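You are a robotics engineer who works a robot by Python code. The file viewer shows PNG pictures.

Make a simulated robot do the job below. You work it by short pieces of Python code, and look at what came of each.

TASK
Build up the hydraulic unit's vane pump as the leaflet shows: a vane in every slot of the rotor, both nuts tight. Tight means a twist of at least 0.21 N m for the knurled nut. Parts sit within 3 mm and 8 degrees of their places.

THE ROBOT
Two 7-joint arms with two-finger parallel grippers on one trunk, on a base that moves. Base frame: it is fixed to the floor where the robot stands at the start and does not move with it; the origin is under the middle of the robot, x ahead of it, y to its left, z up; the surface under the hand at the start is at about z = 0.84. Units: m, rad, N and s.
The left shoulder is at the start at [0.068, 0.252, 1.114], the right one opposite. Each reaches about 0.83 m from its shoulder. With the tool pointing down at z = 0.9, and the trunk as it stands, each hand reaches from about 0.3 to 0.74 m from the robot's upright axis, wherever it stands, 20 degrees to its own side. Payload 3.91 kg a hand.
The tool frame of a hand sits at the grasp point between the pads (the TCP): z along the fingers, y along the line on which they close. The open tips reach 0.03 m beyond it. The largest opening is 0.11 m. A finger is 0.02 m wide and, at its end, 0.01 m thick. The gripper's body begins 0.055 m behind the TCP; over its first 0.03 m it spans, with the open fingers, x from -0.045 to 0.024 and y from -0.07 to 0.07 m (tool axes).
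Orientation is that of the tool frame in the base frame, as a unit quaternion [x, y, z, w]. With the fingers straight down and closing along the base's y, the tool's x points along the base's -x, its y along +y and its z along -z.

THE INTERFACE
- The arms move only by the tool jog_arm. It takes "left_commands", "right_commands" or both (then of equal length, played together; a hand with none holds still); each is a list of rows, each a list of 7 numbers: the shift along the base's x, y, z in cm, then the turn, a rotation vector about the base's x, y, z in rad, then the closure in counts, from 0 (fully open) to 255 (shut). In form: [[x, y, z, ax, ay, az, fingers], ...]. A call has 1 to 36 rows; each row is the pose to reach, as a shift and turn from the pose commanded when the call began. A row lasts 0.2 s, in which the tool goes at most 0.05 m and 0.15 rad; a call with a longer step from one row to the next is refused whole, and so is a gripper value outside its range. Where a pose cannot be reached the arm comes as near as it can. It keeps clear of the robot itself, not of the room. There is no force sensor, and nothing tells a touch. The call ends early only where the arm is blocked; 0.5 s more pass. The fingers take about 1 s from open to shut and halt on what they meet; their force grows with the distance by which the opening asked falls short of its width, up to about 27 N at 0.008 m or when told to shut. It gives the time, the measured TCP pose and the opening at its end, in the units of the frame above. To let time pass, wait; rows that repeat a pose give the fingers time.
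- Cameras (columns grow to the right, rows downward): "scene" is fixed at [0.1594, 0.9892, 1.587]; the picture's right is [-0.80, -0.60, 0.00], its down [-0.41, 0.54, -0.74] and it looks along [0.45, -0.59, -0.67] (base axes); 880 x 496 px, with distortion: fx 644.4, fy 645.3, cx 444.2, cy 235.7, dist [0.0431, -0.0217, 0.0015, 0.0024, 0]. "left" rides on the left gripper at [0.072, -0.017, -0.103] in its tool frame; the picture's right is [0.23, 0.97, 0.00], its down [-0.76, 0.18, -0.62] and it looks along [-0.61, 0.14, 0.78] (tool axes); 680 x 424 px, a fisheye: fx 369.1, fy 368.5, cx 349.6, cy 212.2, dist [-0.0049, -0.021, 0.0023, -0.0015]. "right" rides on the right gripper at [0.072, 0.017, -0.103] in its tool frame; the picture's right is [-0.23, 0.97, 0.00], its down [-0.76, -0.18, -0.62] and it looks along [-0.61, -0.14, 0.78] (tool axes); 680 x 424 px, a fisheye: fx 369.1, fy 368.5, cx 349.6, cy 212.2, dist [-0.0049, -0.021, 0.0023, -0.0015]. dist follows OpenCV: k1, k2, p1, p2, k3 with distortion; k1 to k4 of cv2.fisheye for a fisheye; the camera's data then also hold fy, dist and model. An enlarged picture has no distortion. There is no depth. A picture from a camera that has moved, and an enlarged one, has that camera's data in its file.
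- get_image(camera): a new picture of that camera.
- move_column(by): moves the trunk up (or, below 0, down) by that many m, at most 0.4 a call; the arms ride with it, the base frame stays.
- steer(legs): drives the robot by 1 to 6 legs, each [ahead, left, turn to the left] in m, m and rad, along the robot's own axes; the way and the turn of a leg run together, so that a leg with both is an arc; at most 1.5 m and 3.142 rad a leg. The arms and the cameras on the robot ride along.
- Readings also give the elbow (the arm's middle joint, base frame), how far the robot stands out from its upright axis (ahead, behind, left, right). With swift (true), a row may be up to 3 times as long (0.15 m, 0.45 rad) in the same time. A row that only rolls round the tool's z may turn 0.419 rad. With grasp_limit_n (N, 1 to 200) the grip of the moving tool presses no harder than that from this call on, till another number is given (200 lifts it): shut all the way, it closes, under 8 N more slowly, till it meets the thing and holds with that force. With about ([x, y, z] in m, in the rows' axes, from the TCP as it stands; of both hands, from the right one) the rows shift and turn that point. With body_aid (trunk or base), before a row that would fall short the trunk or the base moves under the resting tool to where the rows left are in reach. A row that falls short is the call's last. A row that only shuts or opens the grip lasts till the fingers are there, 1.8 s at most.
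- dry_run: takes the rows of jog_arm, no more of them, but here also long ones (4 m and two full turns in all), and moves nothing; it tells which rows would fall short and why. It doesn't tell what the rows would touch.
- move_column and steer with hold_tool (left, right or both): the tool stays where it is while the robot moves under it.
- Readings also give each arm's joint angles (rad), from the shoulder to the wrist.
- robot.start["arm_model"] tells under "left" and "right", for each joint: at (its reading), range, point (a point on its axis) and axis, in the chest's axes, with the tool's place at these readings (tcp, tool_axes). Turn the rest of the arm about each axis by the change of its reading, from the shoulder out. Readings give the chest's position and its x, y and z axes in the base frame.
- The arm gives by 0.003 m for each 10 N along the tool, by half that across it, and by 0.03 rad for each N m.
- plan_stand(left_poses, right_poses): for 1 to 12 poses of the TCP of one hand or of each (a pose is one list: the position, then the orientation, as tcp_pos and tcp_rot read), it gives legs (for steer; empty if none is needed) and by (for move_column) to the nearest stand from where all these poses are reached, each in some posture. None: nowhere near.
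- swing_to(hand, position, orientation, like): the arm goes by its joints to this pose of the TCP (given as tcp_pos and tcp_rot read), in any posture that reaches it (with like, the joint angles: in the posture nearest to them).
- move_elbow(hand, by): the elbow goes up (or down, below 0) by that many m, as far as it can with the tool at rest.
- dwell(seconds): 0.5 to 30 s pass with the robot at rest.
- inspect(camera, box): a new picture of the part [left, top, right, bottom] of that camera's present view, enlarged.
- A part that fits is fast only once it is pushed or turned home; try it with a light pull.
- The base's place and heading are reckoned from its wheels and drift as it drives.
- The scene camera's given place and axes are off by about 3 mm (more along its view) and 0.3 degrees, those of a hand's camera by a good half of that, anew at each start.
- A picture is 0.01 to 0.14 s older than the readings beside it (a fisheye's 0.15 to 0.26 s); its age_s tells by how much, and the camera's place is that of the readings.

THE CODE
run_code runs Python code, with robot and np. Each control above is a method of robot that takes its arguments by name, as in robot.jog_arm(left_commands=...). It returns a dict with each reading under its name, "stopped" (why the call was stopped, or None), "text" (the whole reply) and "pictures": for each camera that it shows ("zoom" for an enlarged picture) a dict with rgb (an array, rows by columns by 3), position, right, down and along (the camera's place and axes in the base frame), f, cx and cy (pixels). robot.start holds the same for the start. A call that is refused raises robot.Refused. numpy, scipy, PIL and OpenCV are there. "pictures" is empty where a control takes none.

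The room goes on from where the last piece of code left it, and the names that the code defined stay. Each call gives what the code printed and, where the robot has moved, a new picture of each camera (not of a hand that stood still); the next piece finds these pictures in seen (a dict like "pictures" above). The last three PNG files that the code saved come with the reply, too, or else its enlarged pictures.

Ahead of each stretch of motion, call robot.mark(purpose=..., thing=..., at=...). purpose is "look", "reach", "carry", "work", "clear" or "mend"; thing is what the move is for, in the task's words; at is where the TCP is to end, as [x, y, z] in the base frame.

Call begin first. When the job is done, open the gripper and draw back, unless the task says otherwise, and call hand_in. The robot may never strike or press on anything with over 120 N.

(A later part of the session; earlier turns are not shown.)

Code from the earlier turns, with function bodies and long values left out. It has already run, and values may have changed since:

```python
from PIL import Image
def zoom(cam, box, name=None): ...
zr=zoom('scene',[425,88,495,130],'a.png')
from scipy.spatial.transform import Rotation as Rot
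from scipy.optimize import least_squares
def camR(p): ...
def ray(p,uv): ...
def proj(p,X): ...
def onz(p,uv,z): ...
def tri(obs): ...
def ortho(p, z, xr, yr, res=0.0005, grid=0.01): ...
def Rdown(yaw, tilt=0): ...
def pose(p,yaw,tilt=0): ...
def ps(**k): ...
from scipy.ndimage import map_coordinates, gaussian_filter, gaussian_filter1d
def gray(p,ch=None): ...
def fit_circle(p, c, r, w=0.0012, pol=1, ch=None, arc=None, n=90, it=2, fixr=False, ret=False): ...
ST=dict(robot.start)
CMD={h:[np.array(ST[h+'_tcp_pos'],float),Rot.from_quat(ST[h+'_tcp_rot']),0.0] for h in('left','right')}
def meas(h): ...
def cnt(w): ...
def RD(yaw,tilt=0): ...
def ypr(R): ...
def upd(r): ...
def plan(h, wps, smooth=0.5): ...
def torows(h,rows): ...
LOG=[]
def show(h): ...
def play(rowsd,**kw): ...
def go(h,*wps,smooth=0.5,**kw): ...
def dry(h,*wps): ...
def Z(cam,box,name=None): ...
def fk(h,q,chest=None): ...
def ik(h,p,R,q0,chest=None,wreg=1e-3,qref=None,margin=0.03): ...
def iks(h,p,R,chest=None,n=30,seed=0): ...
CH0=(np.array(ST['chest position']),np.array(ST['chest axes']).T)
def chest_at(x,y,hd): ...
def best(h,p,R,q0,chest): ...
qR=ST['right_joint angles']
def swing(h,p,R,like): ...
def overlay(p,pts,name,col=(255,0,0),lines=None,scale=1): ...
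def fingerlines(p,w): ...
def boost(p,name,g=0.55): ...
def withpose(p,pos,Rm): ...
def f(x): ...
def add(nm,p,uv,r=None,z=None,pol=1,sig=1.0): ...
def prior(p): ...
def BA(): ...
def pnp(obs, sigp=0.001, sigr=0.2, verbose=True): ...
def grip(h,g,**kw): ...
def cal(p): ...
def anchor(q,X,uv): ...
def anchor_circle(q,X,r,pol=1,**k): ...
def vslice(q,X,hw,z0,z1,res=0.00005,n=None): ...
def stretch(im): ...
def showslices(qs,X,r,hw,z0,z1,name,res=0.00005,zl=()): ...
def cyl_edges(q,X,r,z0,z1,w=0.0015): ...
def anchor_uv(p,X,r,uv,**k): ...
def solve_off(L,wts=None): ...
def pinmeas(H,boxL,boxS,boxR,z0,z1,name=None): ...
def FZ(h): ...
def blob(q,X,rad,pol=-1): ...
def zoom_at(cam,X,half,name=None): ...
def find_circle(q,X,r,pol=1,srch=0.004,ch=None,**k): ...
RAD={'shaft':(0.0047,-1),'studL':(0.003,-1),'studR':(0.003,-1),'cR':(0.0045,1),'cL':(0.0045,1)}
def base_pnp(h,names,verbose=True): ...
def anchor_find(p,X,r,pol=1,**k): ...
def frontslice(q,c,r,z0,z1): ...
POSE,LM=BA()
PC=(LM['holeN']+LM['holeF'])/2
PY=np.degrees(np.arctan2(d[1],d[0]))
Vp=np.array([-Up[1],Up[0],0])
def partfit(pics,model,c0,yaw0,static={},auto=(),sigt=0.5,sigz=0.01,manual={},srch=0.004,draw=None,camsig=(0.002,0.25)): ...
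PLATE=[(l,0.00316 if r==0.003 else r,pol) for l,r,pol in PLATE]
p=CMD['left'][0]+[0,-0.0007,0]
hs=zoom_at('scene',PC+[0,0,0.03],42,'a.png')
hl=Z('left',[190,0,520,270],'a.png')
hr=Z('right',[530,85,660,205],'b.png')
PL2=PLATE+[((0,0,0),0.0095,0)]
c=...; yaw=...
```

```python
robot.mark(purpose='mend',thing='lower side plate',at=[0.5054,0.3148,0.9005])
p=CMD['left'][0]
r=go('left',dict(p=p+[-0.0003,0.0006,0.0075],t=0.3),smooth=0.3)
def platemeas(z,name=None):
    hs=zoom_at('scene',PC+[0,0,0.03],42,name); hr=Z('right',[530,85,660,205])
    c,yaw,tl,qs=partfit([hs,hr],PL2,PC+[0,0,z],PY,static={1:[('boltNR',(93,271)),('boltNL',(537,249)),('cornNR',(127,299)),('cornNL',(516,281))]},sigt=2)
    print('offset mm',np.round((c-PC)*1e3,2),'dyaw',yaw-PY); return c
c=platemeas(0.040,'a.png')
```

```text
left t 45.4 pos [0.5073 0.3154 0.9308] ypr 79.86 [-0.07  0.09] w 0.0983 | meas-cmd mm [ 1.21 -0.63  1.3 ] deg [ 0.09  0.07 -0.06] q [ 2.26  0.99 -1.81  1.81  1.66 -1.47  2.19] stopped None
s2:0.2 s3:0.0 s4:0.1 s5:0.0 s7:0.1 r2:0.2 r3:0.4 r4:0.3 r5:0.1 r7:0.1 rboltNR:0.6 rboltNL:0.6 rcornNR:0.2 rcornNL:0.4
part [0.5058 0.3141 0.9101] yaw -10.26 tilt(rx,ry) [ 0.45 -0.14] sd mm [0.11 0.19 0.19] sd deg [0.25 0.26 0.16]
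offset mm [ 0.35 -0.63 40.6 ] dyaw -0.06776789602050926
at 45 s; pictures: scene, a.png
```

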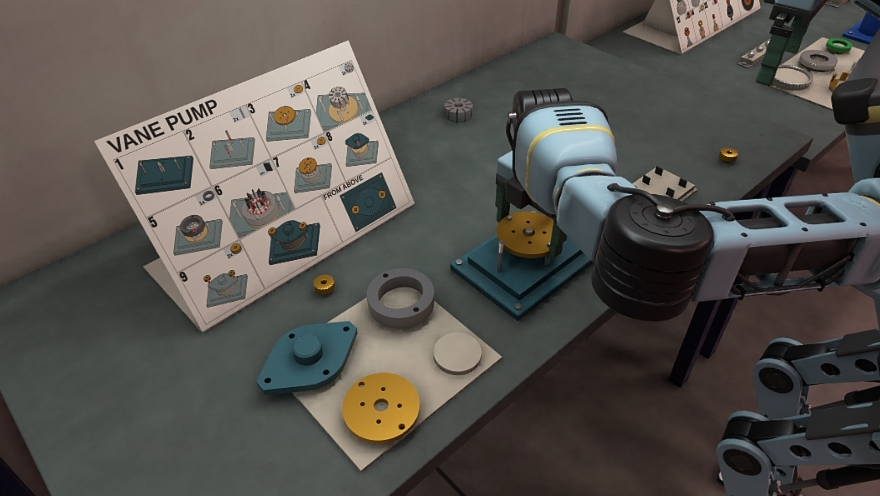

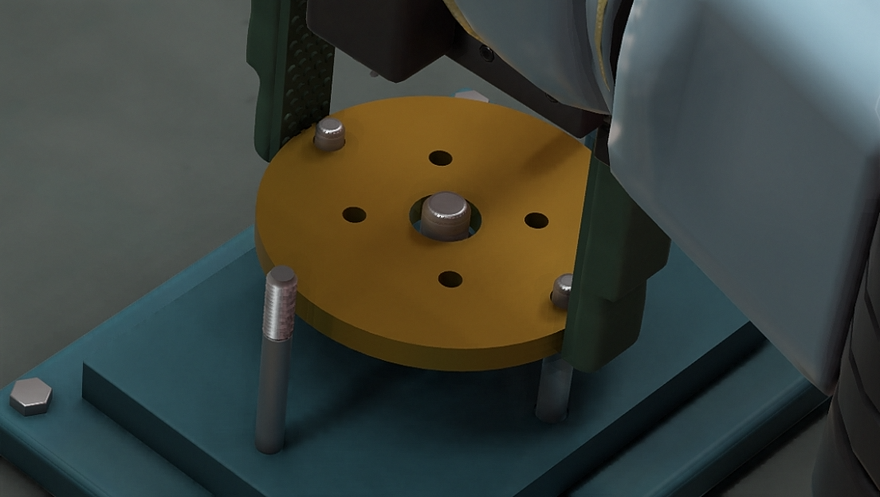

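```python
p=CMD['left'][0]
r=go('left',dict(p=p+[-0.0003,0.0009,0],t=0.4),dict(p=p+[-0.0003,0.0009,-0.002],t=0.3),smooth=0.3)
c=platemeas(0.038,'a.png')
```

```text
left t 46.5 pos [0.5061 0.3166 0.9267] ypr 79.86 [-0.07  0.09] w 0.0983 | meas-cmd mm [ 0.31 -0.33 -0.8 ] deg [ 0.09  0.07 -0.06] q [ 2.25  1.   -1.81  1.81  1.65 -1.46  2.19] stopped None
s2:0.2 s3:0.1 s4:0.1 s5:0.1 s7:0.1 r2:0.3 r3:0.5 r4:0.4 r5:0.2 rboltNR:0.5 rboltNL:0.6 rcornNR:0.3 rcornNL:0.4
part [0.5048 0.3158 0.907 ] yaw -10.25 tilt(rx,ry) [ 0.45 -0.06] sd mm [0.11 0.19 0.19] sd deg [0.25 0.26 0.16]
offset mm [-0.62  1.01 37.52] dyaw -0.06269969236630857
at 47 s; pictures: scene, left, a.png
```

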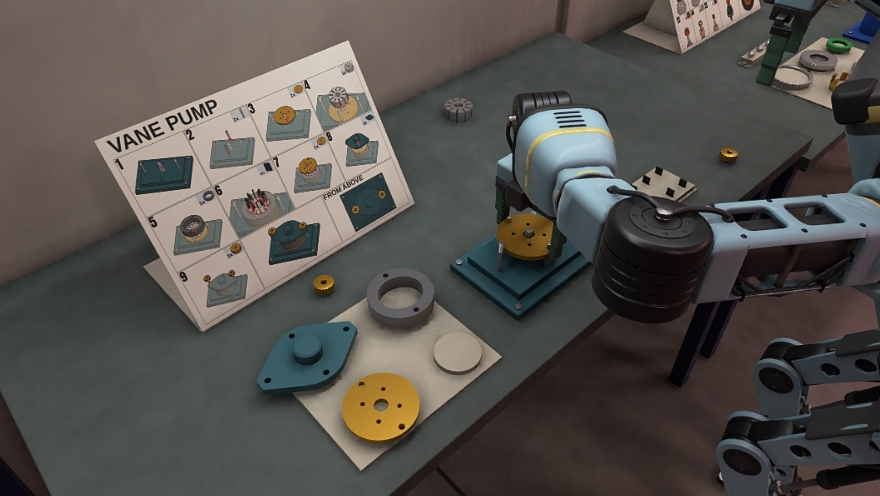

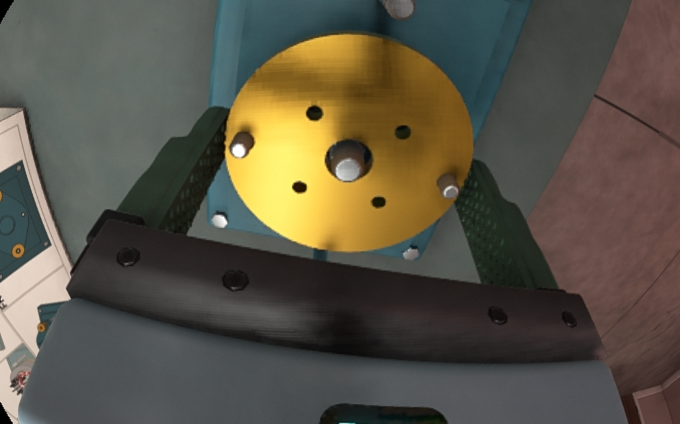

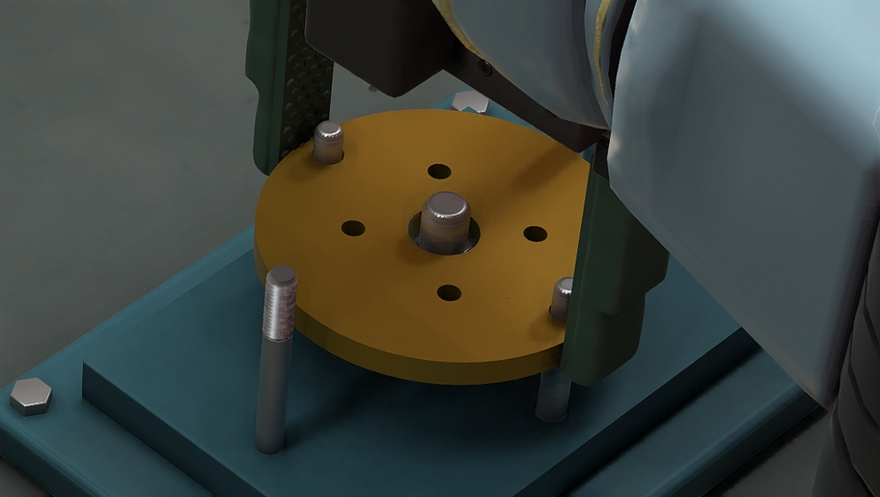

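```python
QLOG=[]
_show=show
def show(h):
    p,R=meas(h); QLOG.append((h,ST['t'],CMD[h][0].copy(),CMD[h][1],p,R,np.array(ST[h+'_joint angles']),np.array(ST['chest position']),np.array(ST['chest axes'])))
    print(h,'t',ST['t'],'pos',p,'ypr',*ypr(R),'w',ST[h+'_gripper_width'],'| meas-cmd mm',np.round((p-CMD[h][0])*1000,2),'deg',np.round(np.degrees((R*CMD[h][1].inv()).as_rotvec()),2),'q',ST[h+'_joint angles'],'stopped',ST['stopped'])
print(ST['left_joint angles'])
robot.mark(purpose='carry',thing='lower side plate',at=[0.5054,0.3148,0.898])
p=CMD['left'][0]
r=go('left',dict(p=p+[0.0002,-0.0004,-0.028],v=0.04),dict(p=p+[0.0002,-0.0004,-0.034],v=0.02),smooth=0.3)
c=platemeas(0.008,'a.png')
```

```text
[2.253, 0.995, -1.813, 1.81, 1.649, -1.463, 2.194]
left t 48.1 pos [0.5065 0.3157 0.9012] ypr 79.86 [-0.07  0.09] w 0.0983 | meas-cmd mm [ 0.51 -0.83  7.7 ] deg [ 0.09  0.07 -0.06] q [2.222, 0.986, -1.854, 1.803, 1.62, -1.401, 2.196] stopped None
s0:0.2 s2:0.1 s4:0.0 s5:0.1 s6:0.8 s7:0.2 r3:0.2 r4:0.2 r5:0.2 rboltNR:0.5 rboltNL:0.4 rcornNR:0.3 rcornNL:0.6
part [0.5051 0.3152 0.8791] yaw -10.21 tilt(rx,ry) [ 0.42 -0.25] sd mm [0.1  0.16 0.18] sd deg [0.32 0.23 0.18]
offset mm [-0.34  0.43  9.68] dyaw -0.017044700405600466
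at 48 s; pictures: scene, left, a.png
```

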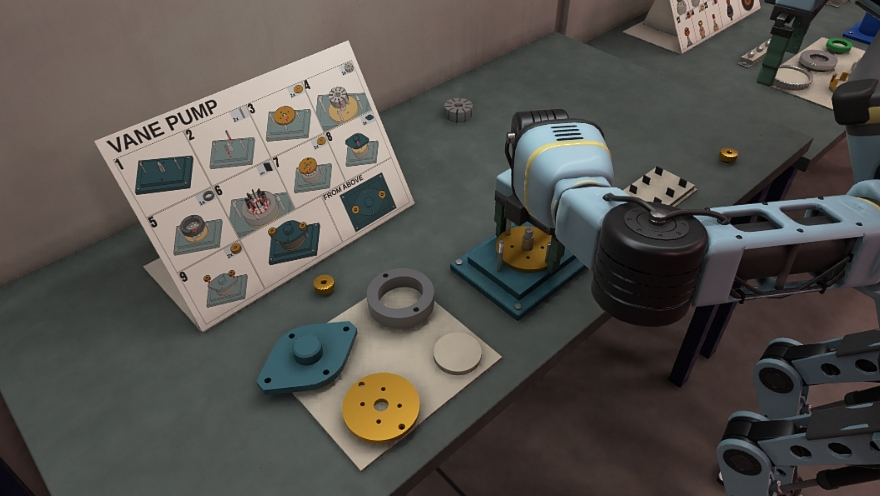

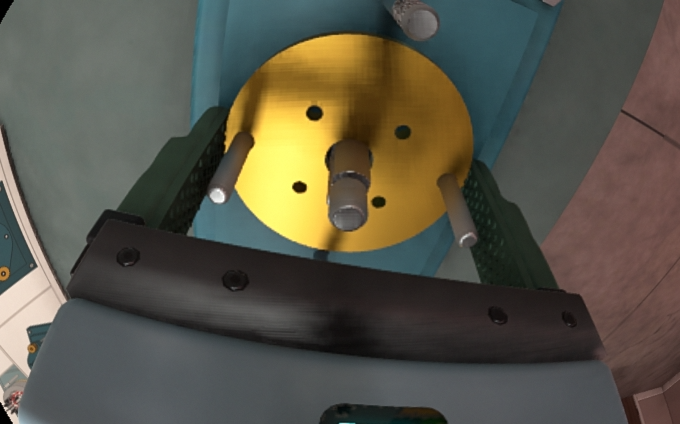

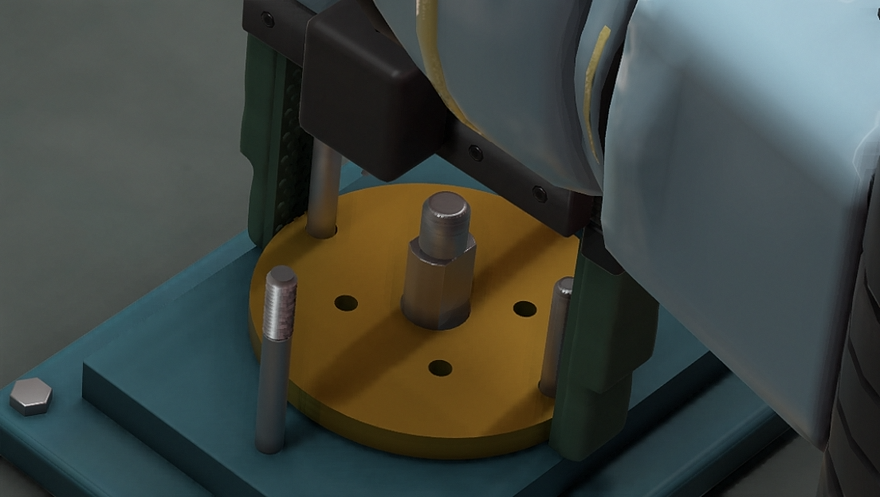

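```python
robot.mark(purpose='clear',thing='lower side plate',at=[0.5054,0.3148,0.91])
p=CMD['left'][0]
r=go('left',dict(p=p+[0,0,0.006],t=0.15),dict(p=p+[0,0,0.007],g=0,t=0.2),dict(p=p+[0,0,0.018],t=0.3),smooth=0.2)
c=platemeas(0.008,'a.png')
ims=[frontslice(cal(zoom_at('scene',PC+0.05*Vp,20)),c,0.05,0.86,0.885)]
Image.fromarray(np.concatenate(ims,1)).save('b.png')
```

```text
left t 49.5 pos [0.5058 0.3179 0.9121] ypr 79.86 [-0.07  0.09] w 0.1099 | meas-cmd mm [-0.19  1.37  0.6 ] deg [ 0.09  0.07 -0.06] q [2.239, 0.99, -1.838, 1.806, 1.634, -1.429, 2.196] stopped None
s1:0.1 s2:0.1 s4:0.1 s5:0.2 s6:0.0 s7:0.2 r3:0.4 r4:0.3 r5:0.1 r6:0.7 rboltNR:0.3 rboltNL:0.4 rcornNR:0.6 rcornNL:0.7
part [0.505  0.3152 0.8778] yaw -10.21 tilt(rx,ry) [0.1  0.07] sd mm [0.1  0.17 0.19] sd deg [0.35 0.26 0.21]
offset mm [-0.49  0.42  8.34] dyaw -0.013311986590261782
at 50 s; pictures: scene, left, a.png, b.png
```

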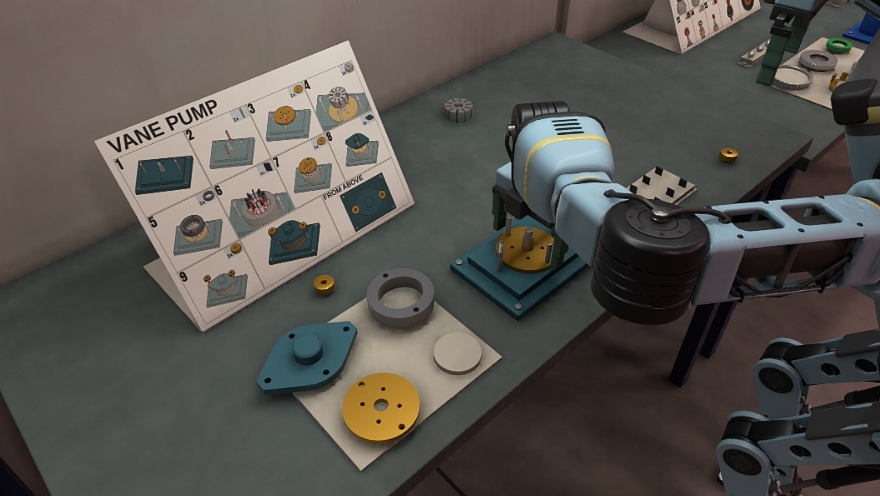

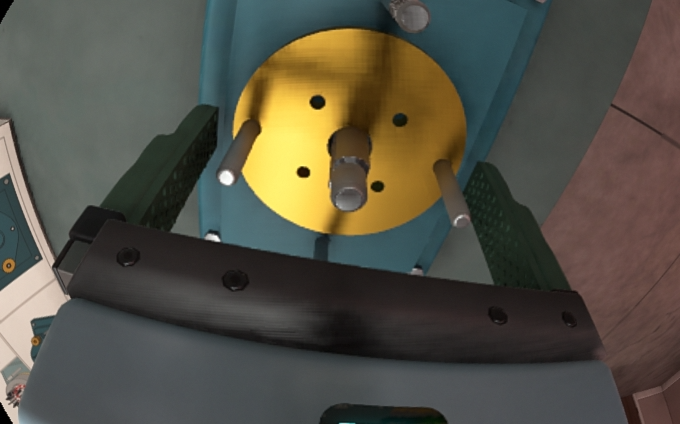

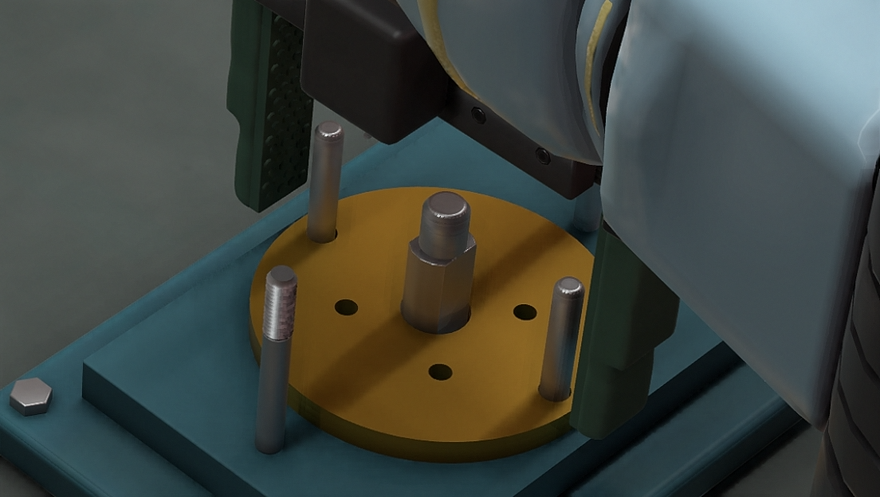

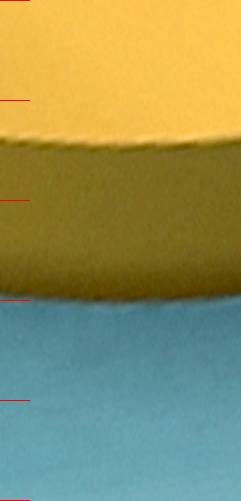

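```python
def emu(stand,poses):
    x,y,hd=stand; b=ST['robot x, y, heading']; Rz=Rot.from_euler('z',b[2]-np.radians(hd)); out=[]
    for p,yaw in poses:
        pp=Rz.apply(np.array(p)-[x,y,0])+[b[0],b[1],0]; out.append(list(map(float,pp))+list(map(float,(Rz*RD(yaw)).as_quat())))
    return out
qz=cal(zr); ROT=onz(qz,[(422,203)],0.8645)[0]; print('rotor',ROT)
for B in [(0.155,0.275,10),(0.18,0.28,5),(0.20,0.28,0)]:
    print(B,robot.plan_stand(right_poses=emu(B,[([0.863,0.011,0.88],-7),([0.863,0.011,0.96],-7)]))['text'].replace('\n',' '))
for C in [(0.06,0.33,-5),(0.06,0.32,-10),(0.04,0.33,-10)]:
    rp=[([0.378,-0.018,0.89],-10),([0.407,0.139,0.89],-10),([0.393,0.06,0.96],-10),([0.505,0.314,0.93],-64),([0.505,0.337,0.93],80),([0.505,0.314,0.98],26),([0.347,-0.167,0.875],-10),([0.494,0.252,0.95],-10)]
    lp=[([0.605,0.51,0.89],-47),([0.505,0.314,0.91],-40),([0.505,0.314,0.98],80),([0.508,0.665,0.885],80),([0.64,0.665,0.90],-10),([0.7285,0.55,0.875],-10),([0.5166,0.378,0.95],-10)]
    print(C,robot.plan_stand(right_poses=emu(C,rp))['text'].replace('\n',' '),'|',robot.plan_stand(left_poses=emu(C,lp))['text'].replace('\n',' '))
for l in QLOG: print(l[2],l[4],fk('left',l[6],CH0)[0],l[7])
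```

```text
rotor [0.8608 0.015  0.8645]
(0.155, 0.275, 10) legs: [[0.15, 0.0, 0.0]] by: 0.0
(0.18, 0.28, 5) legs: [[0.15, 0.0, 0.0]] by: 0.0
(0.2, 0.28, 0) legs: [[0.15, 0.0, 0.0]] by: 0.0
(0.06, 0.33, -5) legs: [] by: 0.0 | legs: [[0.075, 0.0, 0.0]] by: 0.0
(0.06, 0.32, -10) legs: [] by: 0.0 | legs: [[0.075, 0.0, 0.0]] by: 0.0
(0.04, 0.33, -10) legs: [] by: 0.0 | legs: [[0.075, 0.0, 0.0]] by: 0.0
[0.506  0.3165 0.8935] [0.5065 0.3157 0.9012] [0.5067 0.318  0.8958] [ 0.0494 -0.0007  1.1249]
[0.506  0.3165 0.9115] [0.5058 0.3179 0.9121] [0.5067 0.3184 0.9084] [0.0506 0.0005 1.1266]
at 50 s; pictures: scene
```

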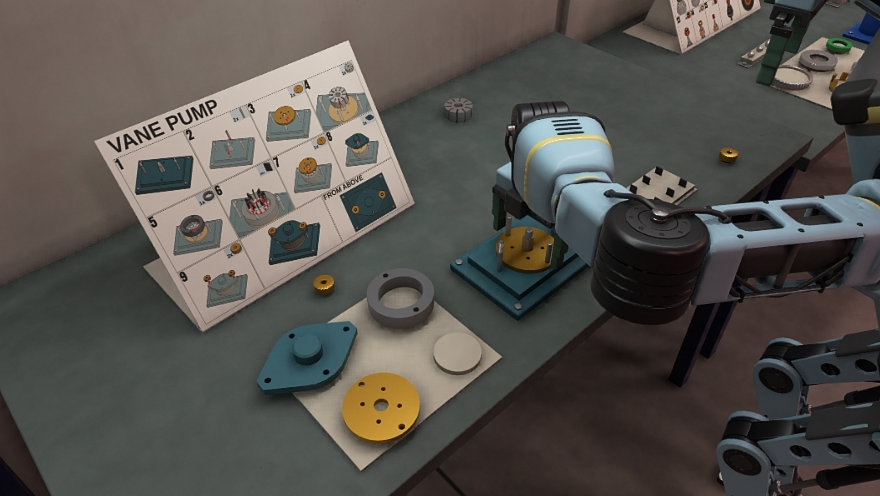

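```python
def dry_emu(h,stand,poses):
    p0,R0,_=CMD[h]; rows=[]
    for e in emu(stand,poses):
        rows.append(list(map(float,(np.array(e[:3])-p0)*100))+list(map(float,(Rot.from_quat(e[3:])*R0.inv()).as_rotvec()))+[0])
    try: return robot.dry_run(**{h+'_commands':rows})['text']
    except robot.Refused as e: return 'refused '+str(e)
for B in [(0.155,0.275,10),(0.175,0.27,10),(0.17,0.28,14),(0.22,0.28,0)]:
    print(B,dry_emu('right',B,[([0.861,0.015,0.96],-7),([0.861,0.015,0.88],-7)]),best('right',np.array([0.861,0.015,0.88]),RD(-7),qR,chest_at(*B))[0])
for C in [(0.06,0.32,-10),(0.075,0.33,-10)]:
    print(C,dry_emu('left',C,[([0.505,0.314,0.98],80),([0.508,0.665,0.98],80),([0.508,0.665,0.885],80),([0.64,0.665,0.90],-10),([0.7285,0.55,0.875],-10),([0.5166,0.378,0.95],-10)]))
    print(dry_emu('right',C,[([0.378,-0.018,0.96],-10),([0.378,-0.018,0.89],-10),([0.393,0.06,0.89],-10),([0.407,0.139,0.89],-10),([0.407,0.139,0.96],-10),([0.505,0.314,0.96],-64),([0.505,0.337,0.93],80),([0.347,-0.167,0.875],-10)]))
    for p in([0.378,-0.018,0.89],[0.393,0.06,0.89],[0.505,0.314,0.93]): print(best('right',np.array(p),RD(-10),qR,chest_at(*C)))
```

```text
(0.155, 0.275, 10) every row is in reach [ 2.0222  0.6533 -1.6305  0.9179 -1.5474  1.4755 -2.5802]
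(0.175, 0.27, 10) every row is in reach [ 2.027   0.7215 -1.6369  1.0768 -1.5549  1.4706 -2.4893]
(0.17, 0.28, 14) every row is in reach [ 2.0158  0.858  -1.6178  1.1486 -1.5675  1.4744 -2.4838]
(0.22, 0.28, 0) every row is in reach [ 2.0416  0.5464 -1.664   1.0948 -1.5436  1.4623 -2.4713]
(0.06, 0.32, -10) every row is in reach
right hand would fall short: row 7 (row 7: joint 7 at its end (1 is at the shoulder); short by 0.003 m and 0.157 rad; another posture of the arm reaches the last pose; with body_aid the robot looks for a place from which the rows are in reach)
(array([ 1.9696,  1.172 , -1.5808,  2.3251, -1.6705,  1.5221, -1.986 ]), np.float64(8.123223466475159e-05), np.float64(0.1881287194027439))
(array([ 2.0611,  0.9072, -1.6826,  2.3088, -1.6561,  1.4864, -1.7362]), np.float64(7.825744017390544e-05), np.float64(0.20448674831607327))
(array([ 2.1977,  0.0337, -1.6936,  1.5766, -1.4443,  1.4523, -1.6141]), np.float64(4.445806632469242e-05), np.float64(0.43508905754551813))
(0.075, 0.33, -10) every row is in reach
right hand would fall short: row 7 (row 7: joint 7 at its end (1 is at the shoulder); short by 0.003 m and 0.105 rad; another posture of the arm reaches the last pose; with body_aid the robot looks for a place from which the rows are in reach)
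(array([ 1.9333,  1.2341, -1.5458,  2.366 , -1.6776,  1.5295, -2.0082]), np.float64(9.687143991690786e-05), np.float64(0.14731331169785467))
(array([ 2.0459,  0.9633, -1.6704,  2.3609, -1.6665,  1.4964, -1.7398]), np.float64(9.839957236783289e-05), np.float64(0.15234902701282094))
(array([ 2.2043,  0.0749, -1.6952,  1.6621, -1.4483,  1.4456, -1.5705]), np.float64(3.8888068436106775e-05), np.float64(0.4763518898930484))
at 50 s; pictures: scene
```

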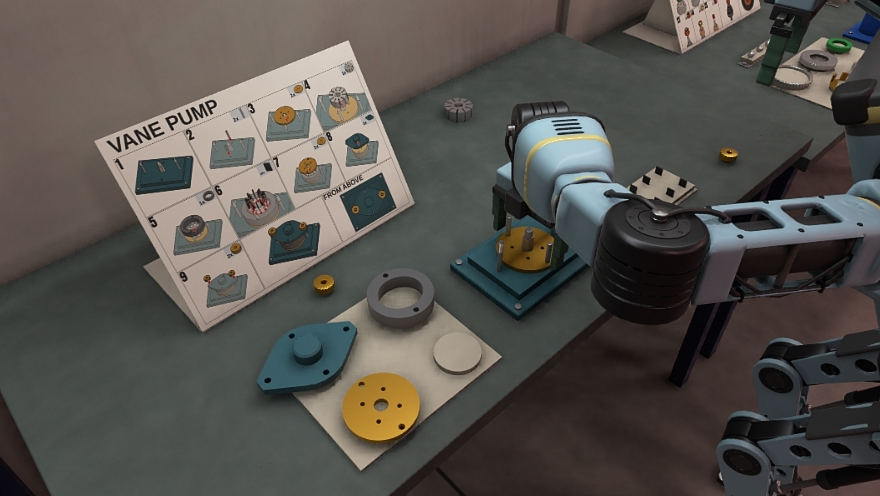

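```python
robot.mark(purpose='clear',thing='lower side plate',at=[0.505,0.316,1.02])
p=CMD['left'][0]
r=go('left',dict(p=[p[0],p[1],1.02],v=0.2),smooth=0.4)
def drive(x,y,hd):
    b=np.array(ST['robot x, y, heading']); w=np.radians(hd)-b[2]; d=Rot.from_euler('z',-b[2]).apply([x-b[0],y-b[1],0])[:2]
    A=np.array([[np.sin(w)/w,-(1-np.cos(w))/w],[(1-np.cos(w))/w,np.sin(w)/w]]); v=np.linalg.solve(A,d)
    r=robot.steer(legs=[[float(v[0]),float(v[1]),float(w)]]); upd(r); b2=np.array(ST['robot x, y, heading']); Rz=Rot.from_euler('z',b2[2]-b[2])
    for h in CMD:
        CMD[h][0]=Rz.apply(CMD[h][0]-[b[0],b[1],0])+[b2[0],b2[1],0]; CMD[h][1]=Rz*CMD[h][1]; show(h)
    print(v,w,b2,r['stopped'],ST['stands out']); return r
robot.mark(purpose='reach',thing='rotor',at=[0.861,0.015,0.878])
r=drive(0.16,0.275,10)
```

```text
left t 50.9 pos [0.5059 0.3163 1.0199] ypr 79.86 [-0.16  0.01] w 0.1099 | meas-cmd mm [-0.09 -0.23 -0.1 ] deg [ 0.01  0.16 -0.06] q [2.435, 0.976, -1.759, 1.766, 1.791, -1.642, 2.175] stopped None
left t 54.1 pos [0.606  0.6675 1.0203] ypr 89.51 [-0.08  0.08] w 0.1099 | meas-cmd mm [3.72 5.78 0.3 ] deg [0.08 0.08 0.08] q [2.435, 0.976, -1.759, 1.768, 1.789, -1.642, 2.175] stopped None
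right t 54.1 pos [0.4543 0.3282 1.1553] ypr 9.64 [-0.01  0.11] w 0.1101 | meas-cmd mm [ 4.3   6.04 -0.8 ] deg [ 0.13 -0.1   0.13] q [2.375, 0.119, -1.086, 1.918, -1.082, 1.927, -1.178] stopped None
[0.1803 0.2599] 0.17253292519943295 [0.1589 0.2671 0.168 ] None [0.577, 0.299, 0.584, 0.336]
at 54 s; pictures: scene, right, left
```

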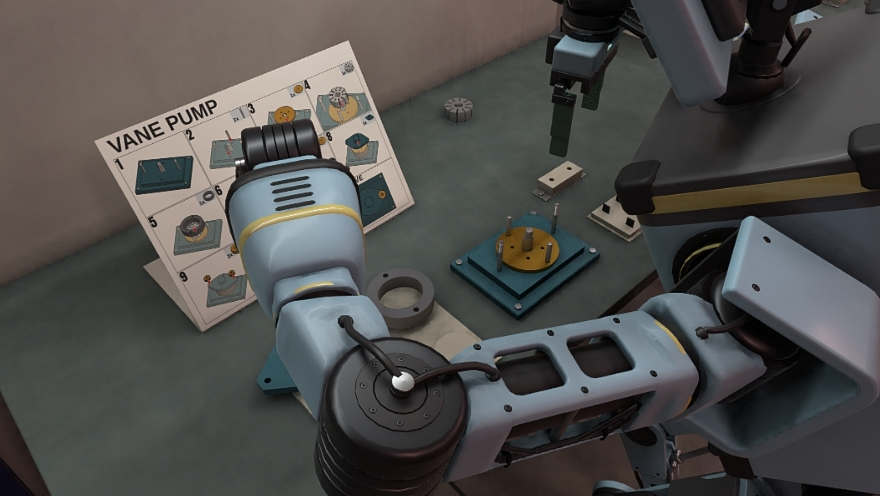

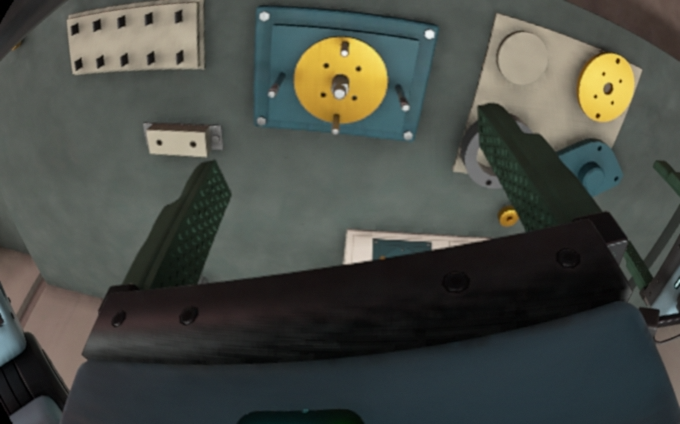

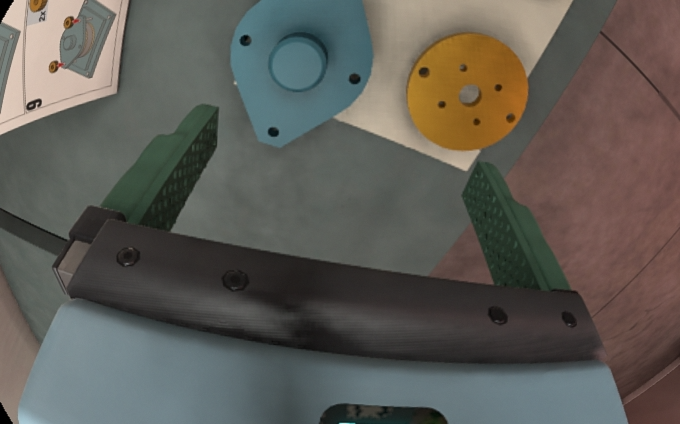

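```python
ODO=[Rot.identity(),np.zeros(3)]
def meas(h): return ODO[0].apply(np.array(ST[h+'_tcp_pos'],float))+ODO[1],ODO[0]*Rot.from_quat(ST[h+'_tcp_rot'])
def torows(h,rows):
    p0,R0,_=CMD[h]; Oi=ODO[0].inv()
    return [list(map(float,Oi.apply(p-p0)*100))+list(map(float,Oi.apply((R*R0.inv()).as_rotvec())))+[float(g)] for p,R,g in rows]
_mark=robot.mark
def mark(purpose,thing,at): robot.mark(purpose=purpose,thing=thing,at=[round(float(v),4) for v in ODO[0].inv().apply(np.array(at,float)-ODO[1])])
def base_pnp(h,names,verbose=True,srch=0.004,sigp=0.002,sigr=0.2,half=32):
    obs=[]; msg=''
    for n in names:
        rad,pol=RAD.get(n,(0.00435,1))
        try: z=zoom_at(h,LM[n],half)
        except robot.Refused: msg+=f' {n}:out'; continue
        q=cal(z); c,rr,e=find_circle(q,LM[n],rad,pol,srch=srch); msg+=f' {n}:{e:.2f}/{rr*1e3:.2f}'
        if e<0.08 and abs(rr-rad)<0.0004: obs.append((z,proj(q,c)[0],LM[n],1.0))
    if verbose: print(msg)
    return pnp(obs,sigp=sigp,sigr=sigr,verbose=verbose)
PN={}
PN['left']=base_pnp('left',['cN','cF','cL','p2N','p2F'],srch=0.012,sigp=0.01,sigr=0.5,half=40)
PN['right']=base_pnp('right',['studL','studR','shaft','p2N','p2F','cN'],srch=0.012,sigp=0.01,sigr=0.5,half=32)
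bR2=Z('right',[245,0,445,150],'a.png'); vR2=Z('right',[60,0,215,90],'b.png')
for h in PN: print(h,np.round((PN[h][2]-meas(h)[0])*1e3,2),np.degrees((PN[h][3]*meas(h)[1].inv()).as_rotvec()))
```

```text
cN:0.01/4.38 cF:0.01/4.38 cL:0.01/4.58 p2N:0.02/4.38 p2F:0.02/4.37
pnp res [-0.1 -0.1  0.1 -0.  -0.1 -0.   0.1 -0.3  0.   0.4] tcp [0.6045 0.6674 1.0197] (np.float64(89.61), array([-0.06,  0.02])) true-cmd [ 2.23  5.68 -0.34]
 studL:0.02/3.00 studR:0.02/2.98 shaft:0.04/4.44 p2N:0.01/4.33 p2F:0.01/4.35 cN:0.02/4.35
pnp res [ 0.2 -1.   0.2 -0.3 -0.4  1.4  0.4 -0.  -0.1 -0.1 -0.3  0.2] tcp [0.4541 0.328  1.1546] (np.float64(9.67), array([ 0.01, -0.16])) true-cmd [ 4.07  5.8  -1.49]
left [-1.49 -0.09 -0.64] [-0.0592 -0.0163  0.0916]
right [-0.22 -0.24 -0.69] [-0.2713 -0.0221  0.0332]
at 54 s; pictures: a.png, b.png
```

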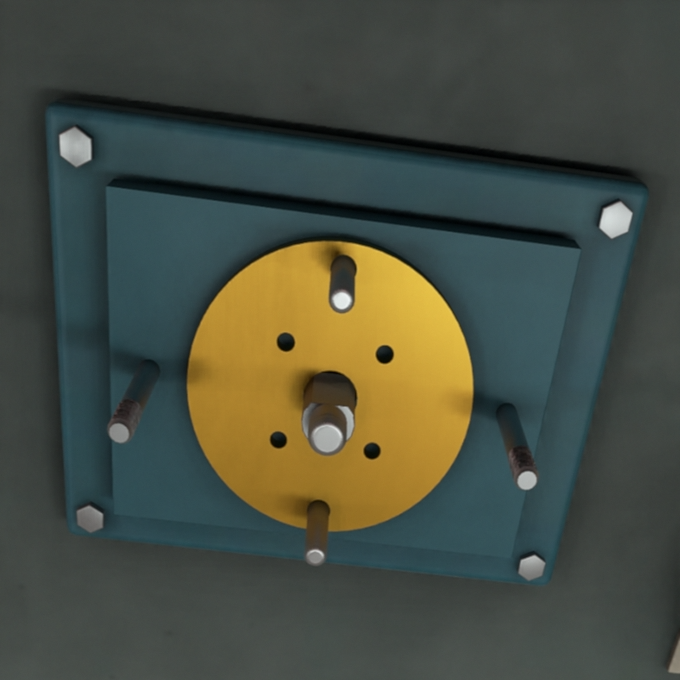

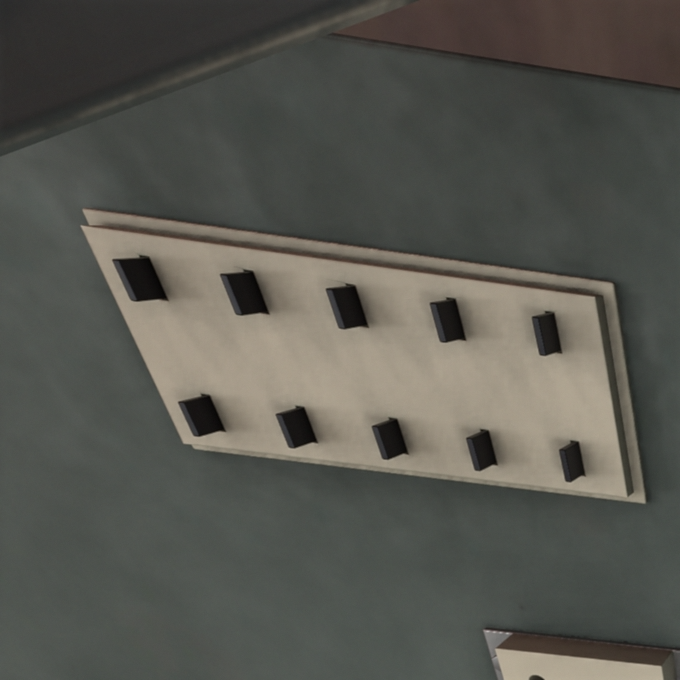

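```python
CMD['left'][0]=np.r_[PN['left'][2][:2]+[0.0005,0],CMD['left'][0][2]]; CMD['left'][1]=Rot.from_euler('z',0.002)*CMD['left'][1]
CMD['right'][0]=np.r_[PN['right'][2][:2],1.1555]; CMD['right'][1]=RD(9.65)
mark('reach','rotor',[0.861,0.015,0.878])
W=[dict(p=[0.84,0.03,0.98],R=RD(-7.3),g=cnt(0.078),v=0.22),dict(p=[0.861,0.015,0.925],v=0.15)]
dry('right',*W,dict(p=[0.861,0.015,0.875]))
r=go('right',*W)
ro1=zoom_at('right',ROT,90,'a.png'); ro2=zoom_at('scene',ROT,22,'b.png')
```

```text
every row is in reach
right t 57.7 pos [0.8607 0.0146 0.9263] ypr -7.34 [-0.11  0.01] w 0.0783 | meas-cmd mm [-0.3 -0.4  1.3] deg [ 0.01  0.11 -0.04] q [2.073, 0.675, -1.552, 0.991, -1.581, 1.587, -2.531] stopped None
at 58 s; pictures: scene, right, a.png, b.png
```

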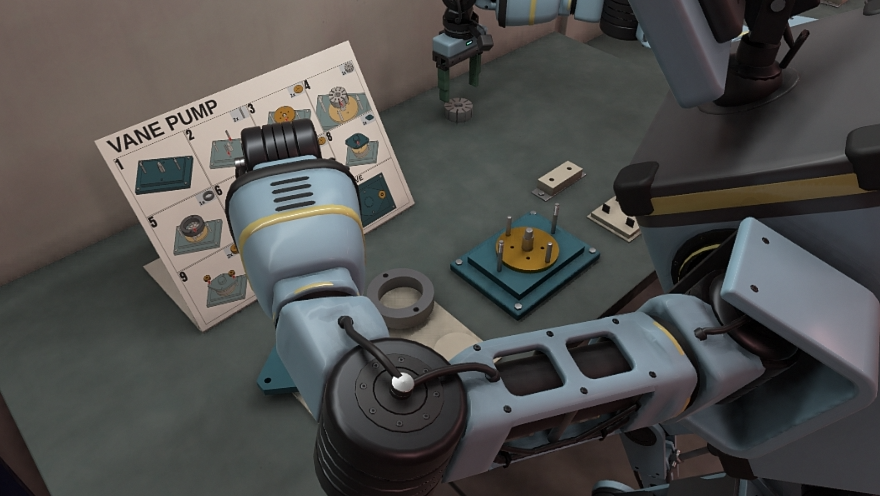

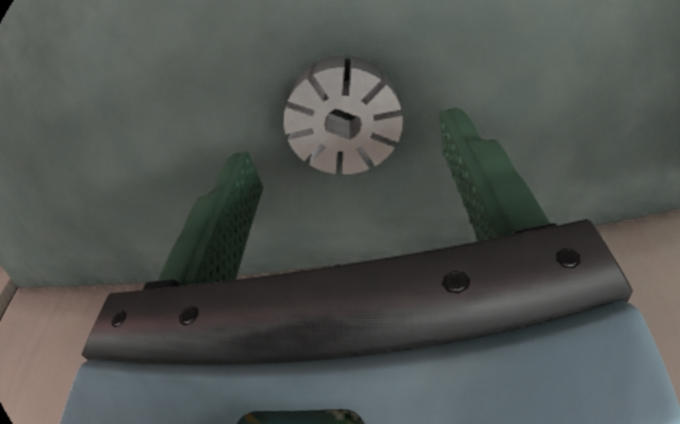

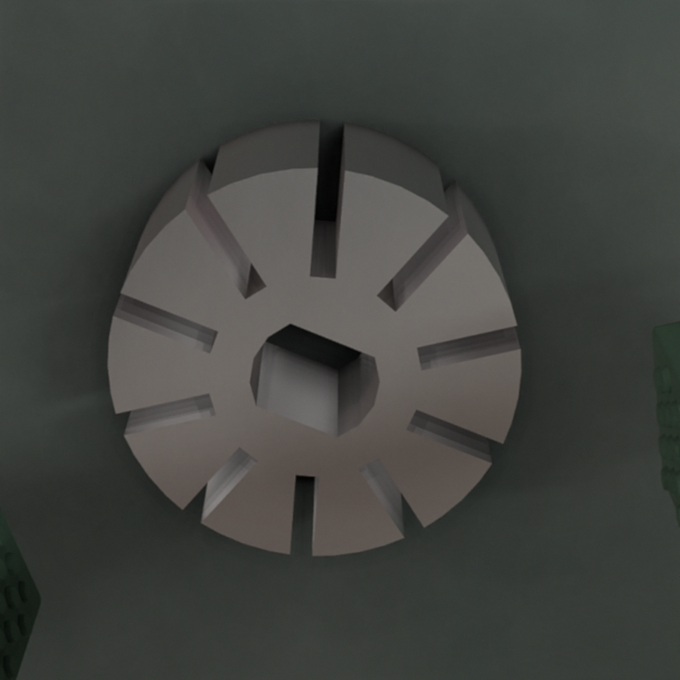

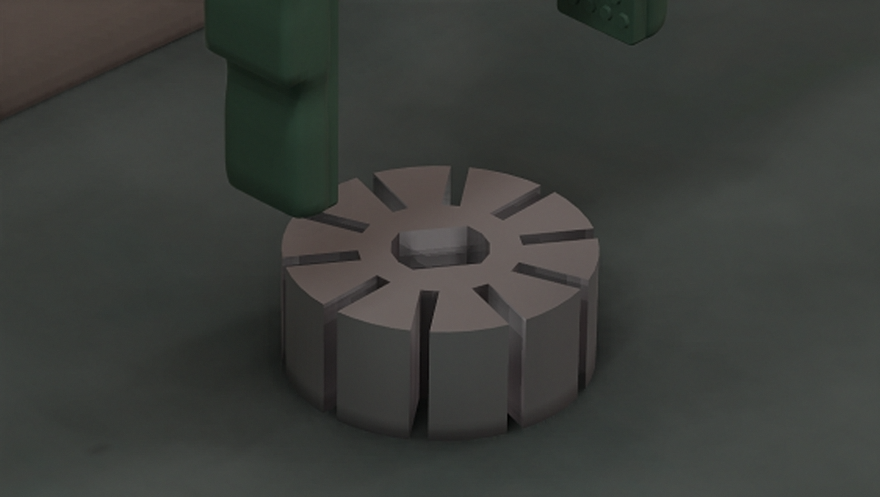

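```python
def seg(a,b,n,N,trim=0.1):
    t=np.linspace(trim,1-trim,N)[:,None]; a=np.array(a,float); b=np.array(b,float); return a+(b-a)*t,np.tile(np.array(n,float),(N,1))
def arc(c,r,a0,a1,N,out=1):
    a=np.radians(np.linspace(a0,a1,N)); d=np.stack([np.cos(a),np.sin(a),0*a],1); return np.array(c,float)+r*d,out*d
def cat(L): return np.concatenate([l[0] for l in L]),np.concatenate([l[1] for l in L])
def rotor_model(sw=0.0036,ri=0.0155,ro=0.03,fl=0.0068,bore=True,slots=range(10),rim=True):
    L=[]
    for k in slots:
        R=Rot.from_euler('z',36*k,degrees=True); M=[seg([ri,sw/2,0],[ro,sw/2,0],[0,-1,0],8),seg([ri,-sw/2,0],[ro,-sw/2,0],[0,1,0],8),seg([ri,-sw/2,0],[ri,sw/2,0],[1,0,0],3,0.3)]
        if rim: M.append(arc([0,0,0],ro,7,29,8))
        P,N=cat(M); L.append((R.apply(P),R.apply(N)))
    if bore: L+=[seg([-0.006,fl,0],[0.006,fl,0],[0,-1,0],8),seg([-0.006,-fl,0],[0.006,-fl,0],[0,1,0],8)]
    return cat(L)
def edge_search(q,P,N,w,pol,M=41):
    s=np.linspace(-w,w,M); X=P[:,None,:]+s[None,:,None]*N[:,None,:]; uv=proj(q,X.reshape(-1,3)).reshape(len(P),M,2)
    if 'sm' not in q['_c']: q['_c']['sm']=np.stack([gaussian_filter(np.sqrt(q['rgb'][...,c].astype(float)+4),0.9) for c in range(3)],-1)
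    g=q['_c']['sm']; H,W=g.shape[:2]; ok=((uv[...,0]>1)&(uv[...,1]>1)&(uv[...,0]<W-2)&(uv[...,1]<H-2)).all(1)
    v=np.stack([map_coordinates(g[...,c],[uv[...,1].ravel(),uv[...,0].ravel()],order=1,mode='nearest').reshape(len(P),M) for c in range(3)],-1)
    dv=gaussian_filter1d(v,1.0,axis=1,order=1); pol=np.broadcast_to(pol,(len(P),))[:,None]
    d=np.where(pol==0,np.linalg.norm(dv,axis=2)/1.732,dv.mean(2)*pol); d=d/(np.linalg.norm(uv[:,1]-uv[:,0],axis=1)[:,None]+1e-9)
    j=np.clip((d*(1-0.4*(s/w)**2)).argmax(1),1,M-2); i=np.arange(len(P)); den=d[i,j-1]-2*d[i,j]+d[i,j+1]
    off=np.clip(0.5*(d[i,j-1]-d[i,j+1])/np.where(den>-1e-9,-1e-9,den),-1,1); ss=s[j]+off*(s[1]-s[0])
    T=np.cross(N,[0,0,1.]); T[np.linalg.norm(T,axis=1)<1e-6]=[1,0,0]
    return proj(q,P+ss[:,None]*N),ok&(d[i,j]>0.03),d[i,j]
def edgefit(terms,x0,prior_sig,ws=(0.002,0.001,0.0005,0.0004),verbose=True):
    """terms: list of functions x -> (camera picture, P, N, T, pol); parameters in mm / mrad"""
    x=np.array(x0,float); x0=x.copy(); prior_sig=np.array(prior_sig,float)
    for w in ws:
        data=[]
        for t in terms:
            q,P,N,T,pol=t(x); uv,ok,st=edge_search(q,P,N,w,pol); a=proj(q,P); tt=proj(q,P+T*1e-4)-a; tt/=np.linalg.norm(tt,axis=1,keepdims=True)+1e-12
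            data.append((uv[ok],np.stack([-tt[:,1],tt[:,0]],1)[ok],ok,np.clip(st[ok]/0.15,0.3,1)))
        def f(x):
            r=[]
            for t,(uv,nn,ok,wt) in zip(terms,data):
                q,P,N,T,pol=t(x); r.append(((proj(q,P[ok])-uv)*nn).sum(1)*wt if ok.any() else np.zeros(0))
            return np.concatenate(r+[(x-x0)/prior_sig])
        n=sum(len(d[0]) for d in data); fs=1.0 if w<0.0008 else 2.5
        def loss(z):
            rho=np.stack([z,np.ones_like(z),np.zeros_like(z)]); t=1+z[:n]; rho[0,:n]=np.log(t); rho[1,:n]=1/t; rho[2,:n]=-1/t**2; return rho
        s=least_squares(f,x,loss=loss,f_scale=fs,max_nfev=25); x=s.x
    i=0; msg=[]
    for d in data: e=np.abs(s.fun[i:i+len(d[0])]); i+=len(d[0]); msg.append(f"{(e<1).sum()}/{len(d[2])}")
    if verbose: print(' inliers',' '.join(msg))
    return x
def C_(p):
    p.setdefault('_c',{}); return p
def ppose(x,c0,yaw0): return np.array(c0)+np.array(x[:3])*1e-3,Rot.from_rotvec([x[3]*1e-3,x[4]*1e-3,0])*Rot.from_euler('z',np.radians(yaw0)+x[5]*1e-3)
def place(c,R,PN_):
    P,N=PN_[:2]; T=PN_[2] if len(PN_)>2 else np.cross(N,[0,0,1.]); return c+R.apply(P),R.apply(N),R.apply(T)
qr=cal(C_(ro1)); qsn=cal(C_(zr))
X,e=tri([(qr,(315,379)),(qsn,(422,203))]); print(X,e)
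X1=onz(qr,[(315,379)],X[2])[0]; X2=onz(qsn,[(422,203)],X[2])[0]
for q,c0 in((qr,X1),(qsn,X2)):
    t=lambda x:(q,*place(*ppose(x,c0,46.7),rotor_model(x[6]*1e-3,x[7]*1e-3,0.03,x[8]*1e-3)),-1)
    x=edgefit([t],[0,0,0,0,0,0,3.6,15.5,6.8],[5,5,5,3,3,100,1,1,1]); c,R=ppose(x,c0,46.7); print(c,46.7+np.degrees(x[5]*1e-3),x[3:5],x[6:])
    if q is qr: cr,Rr=c,R; overlay(q,None,'a.png',lines=[[p_,p_+n_*1e-4] for p_,n_ in zip(*t(x)[1:3])],scale=2)
tp,Rt=meas('right'); print('rotor top in tool',Rt.inv().apply(cr-tp))
```

```text
[0.8629 0.0109 0.8615] [np.float64(0.72), np.float64(0.72)]
 inliers 248/286
[0.8628 0.0103 0.8608] 46.75486680780862 [ 0.196  -1.3078] [ 3.5188 15.5195  6.8216]
 inliers 285/286
[0.8633 0.0117 0.8621] 46.99512588467579 [-0.0371  0.1425] [ 3.4983 15.5558  6.876 ]
rotor top in tool [-0.0028 -0.004   0.0655]
at 58 s; pictures: a.png
```

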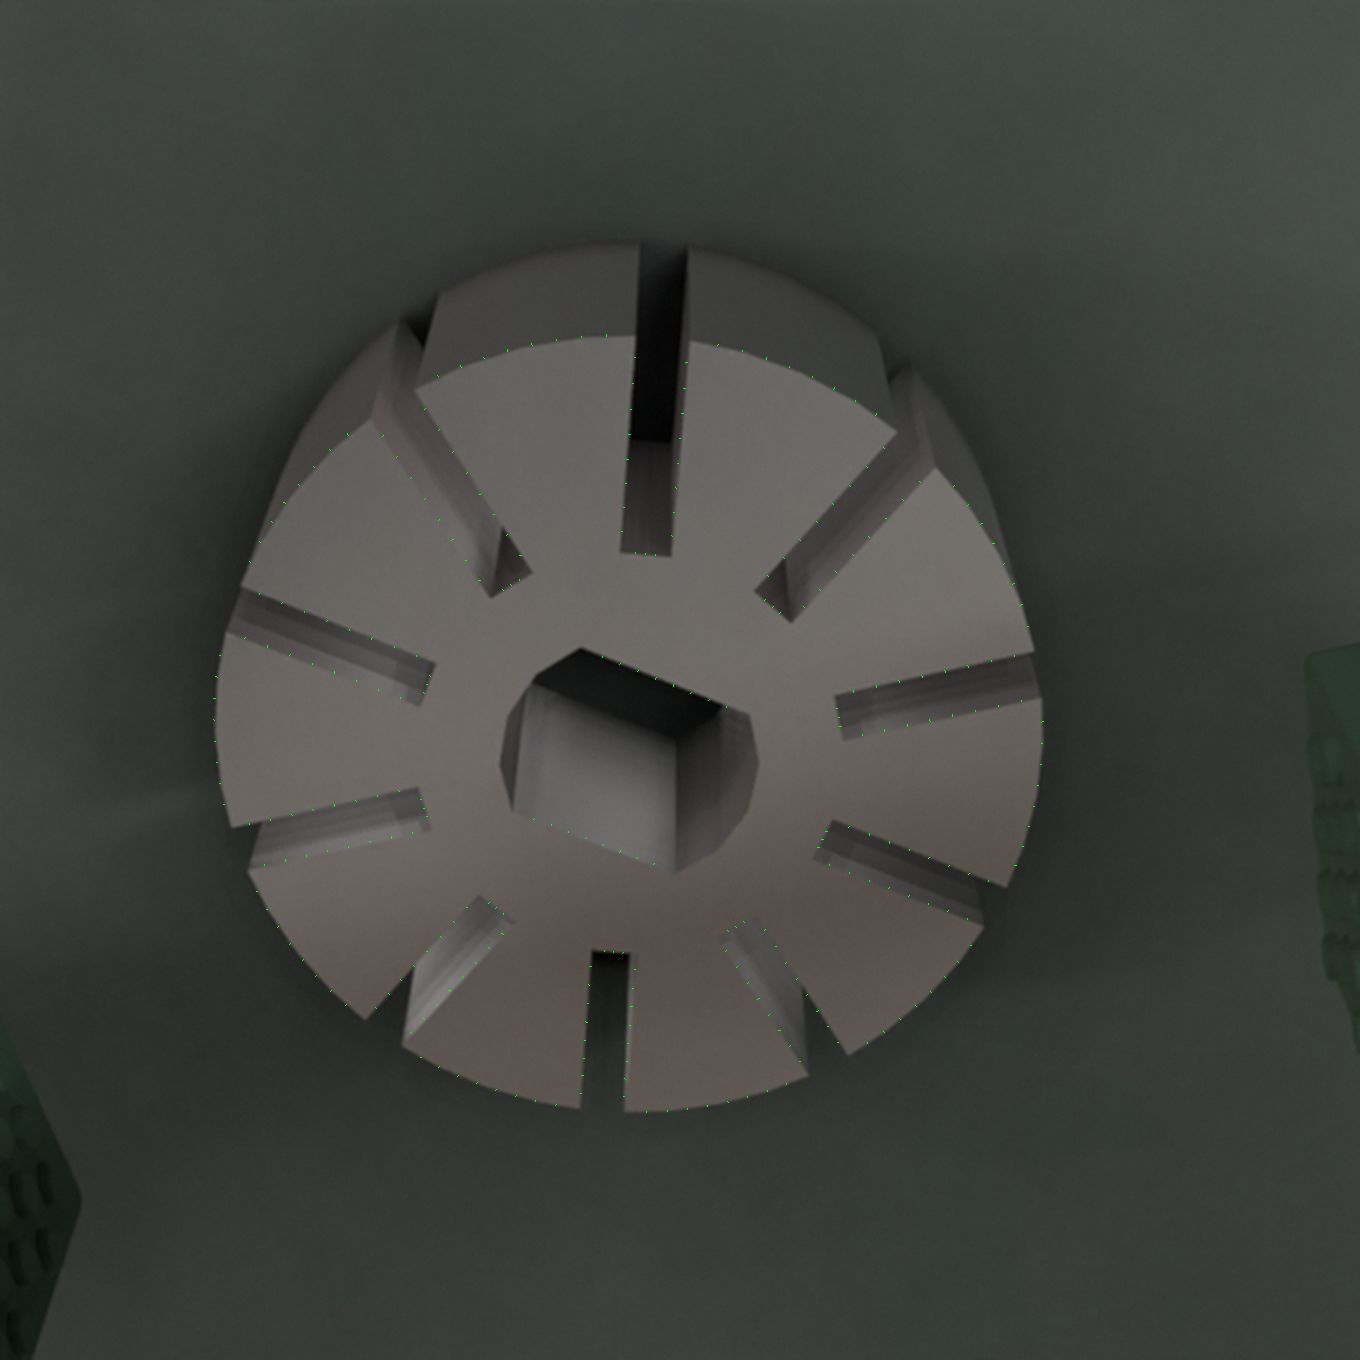

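```python
ROTM=rotor_model(0.0035,0.0155,0.03,0.00685)
p=CMD['right'][0]+Rt.apply([-0.0028,-0.004,0]); p[2]=CMD['right'][0][2]
mark('reach','rotor',p-[0,0,0.052])
r=go('right',dict(p=p+[0,0,-0.02],t=0.25),dict(p=p+[0,0,-0.052],v=0.09),smooth=0.4)
ro1=C_(zoom_at('right',cr,110,'a.png')); q=cal(ro1)
t=lambda x:(q,*place(*ppose(x,cr,46.8),ROTM),-1)
x=edgefit([t],[0]*6,[5,5,5,3,3,100],ws=(0.003,0.002,0.001,0.0005,0.0004)); c,R=ppose(x,cr,46.8); tp,Rt=meas('right'); print(c,'in tool',Rt.inv().apply(c-tp),46.8+np.degrees(x[5]*1e-3)-ypr(Rt)[0])
ro2=zoom_at('scene',cr,22,'b.png')
```

```text
right t 59.2 pos [0.8638 0.0111 0.8925] ypr -7.33 [ 0.34 -1.86] w 0.0784 | meas-cmd mm [ 0.53  0.42 19.5 ] deg [-1.86 -0.34 -0.04] q [2.019, 0.653, -1.567, 0.951, -1.618, 1.534, -2.545] stopped None
 inliers 60/286
[0.8657 0.0079 0.8561] in tool [-0.002  -0.0017  0.0365] 53.282338402209426
at 59 s; pictures: scene, right, a.png, b.png
```

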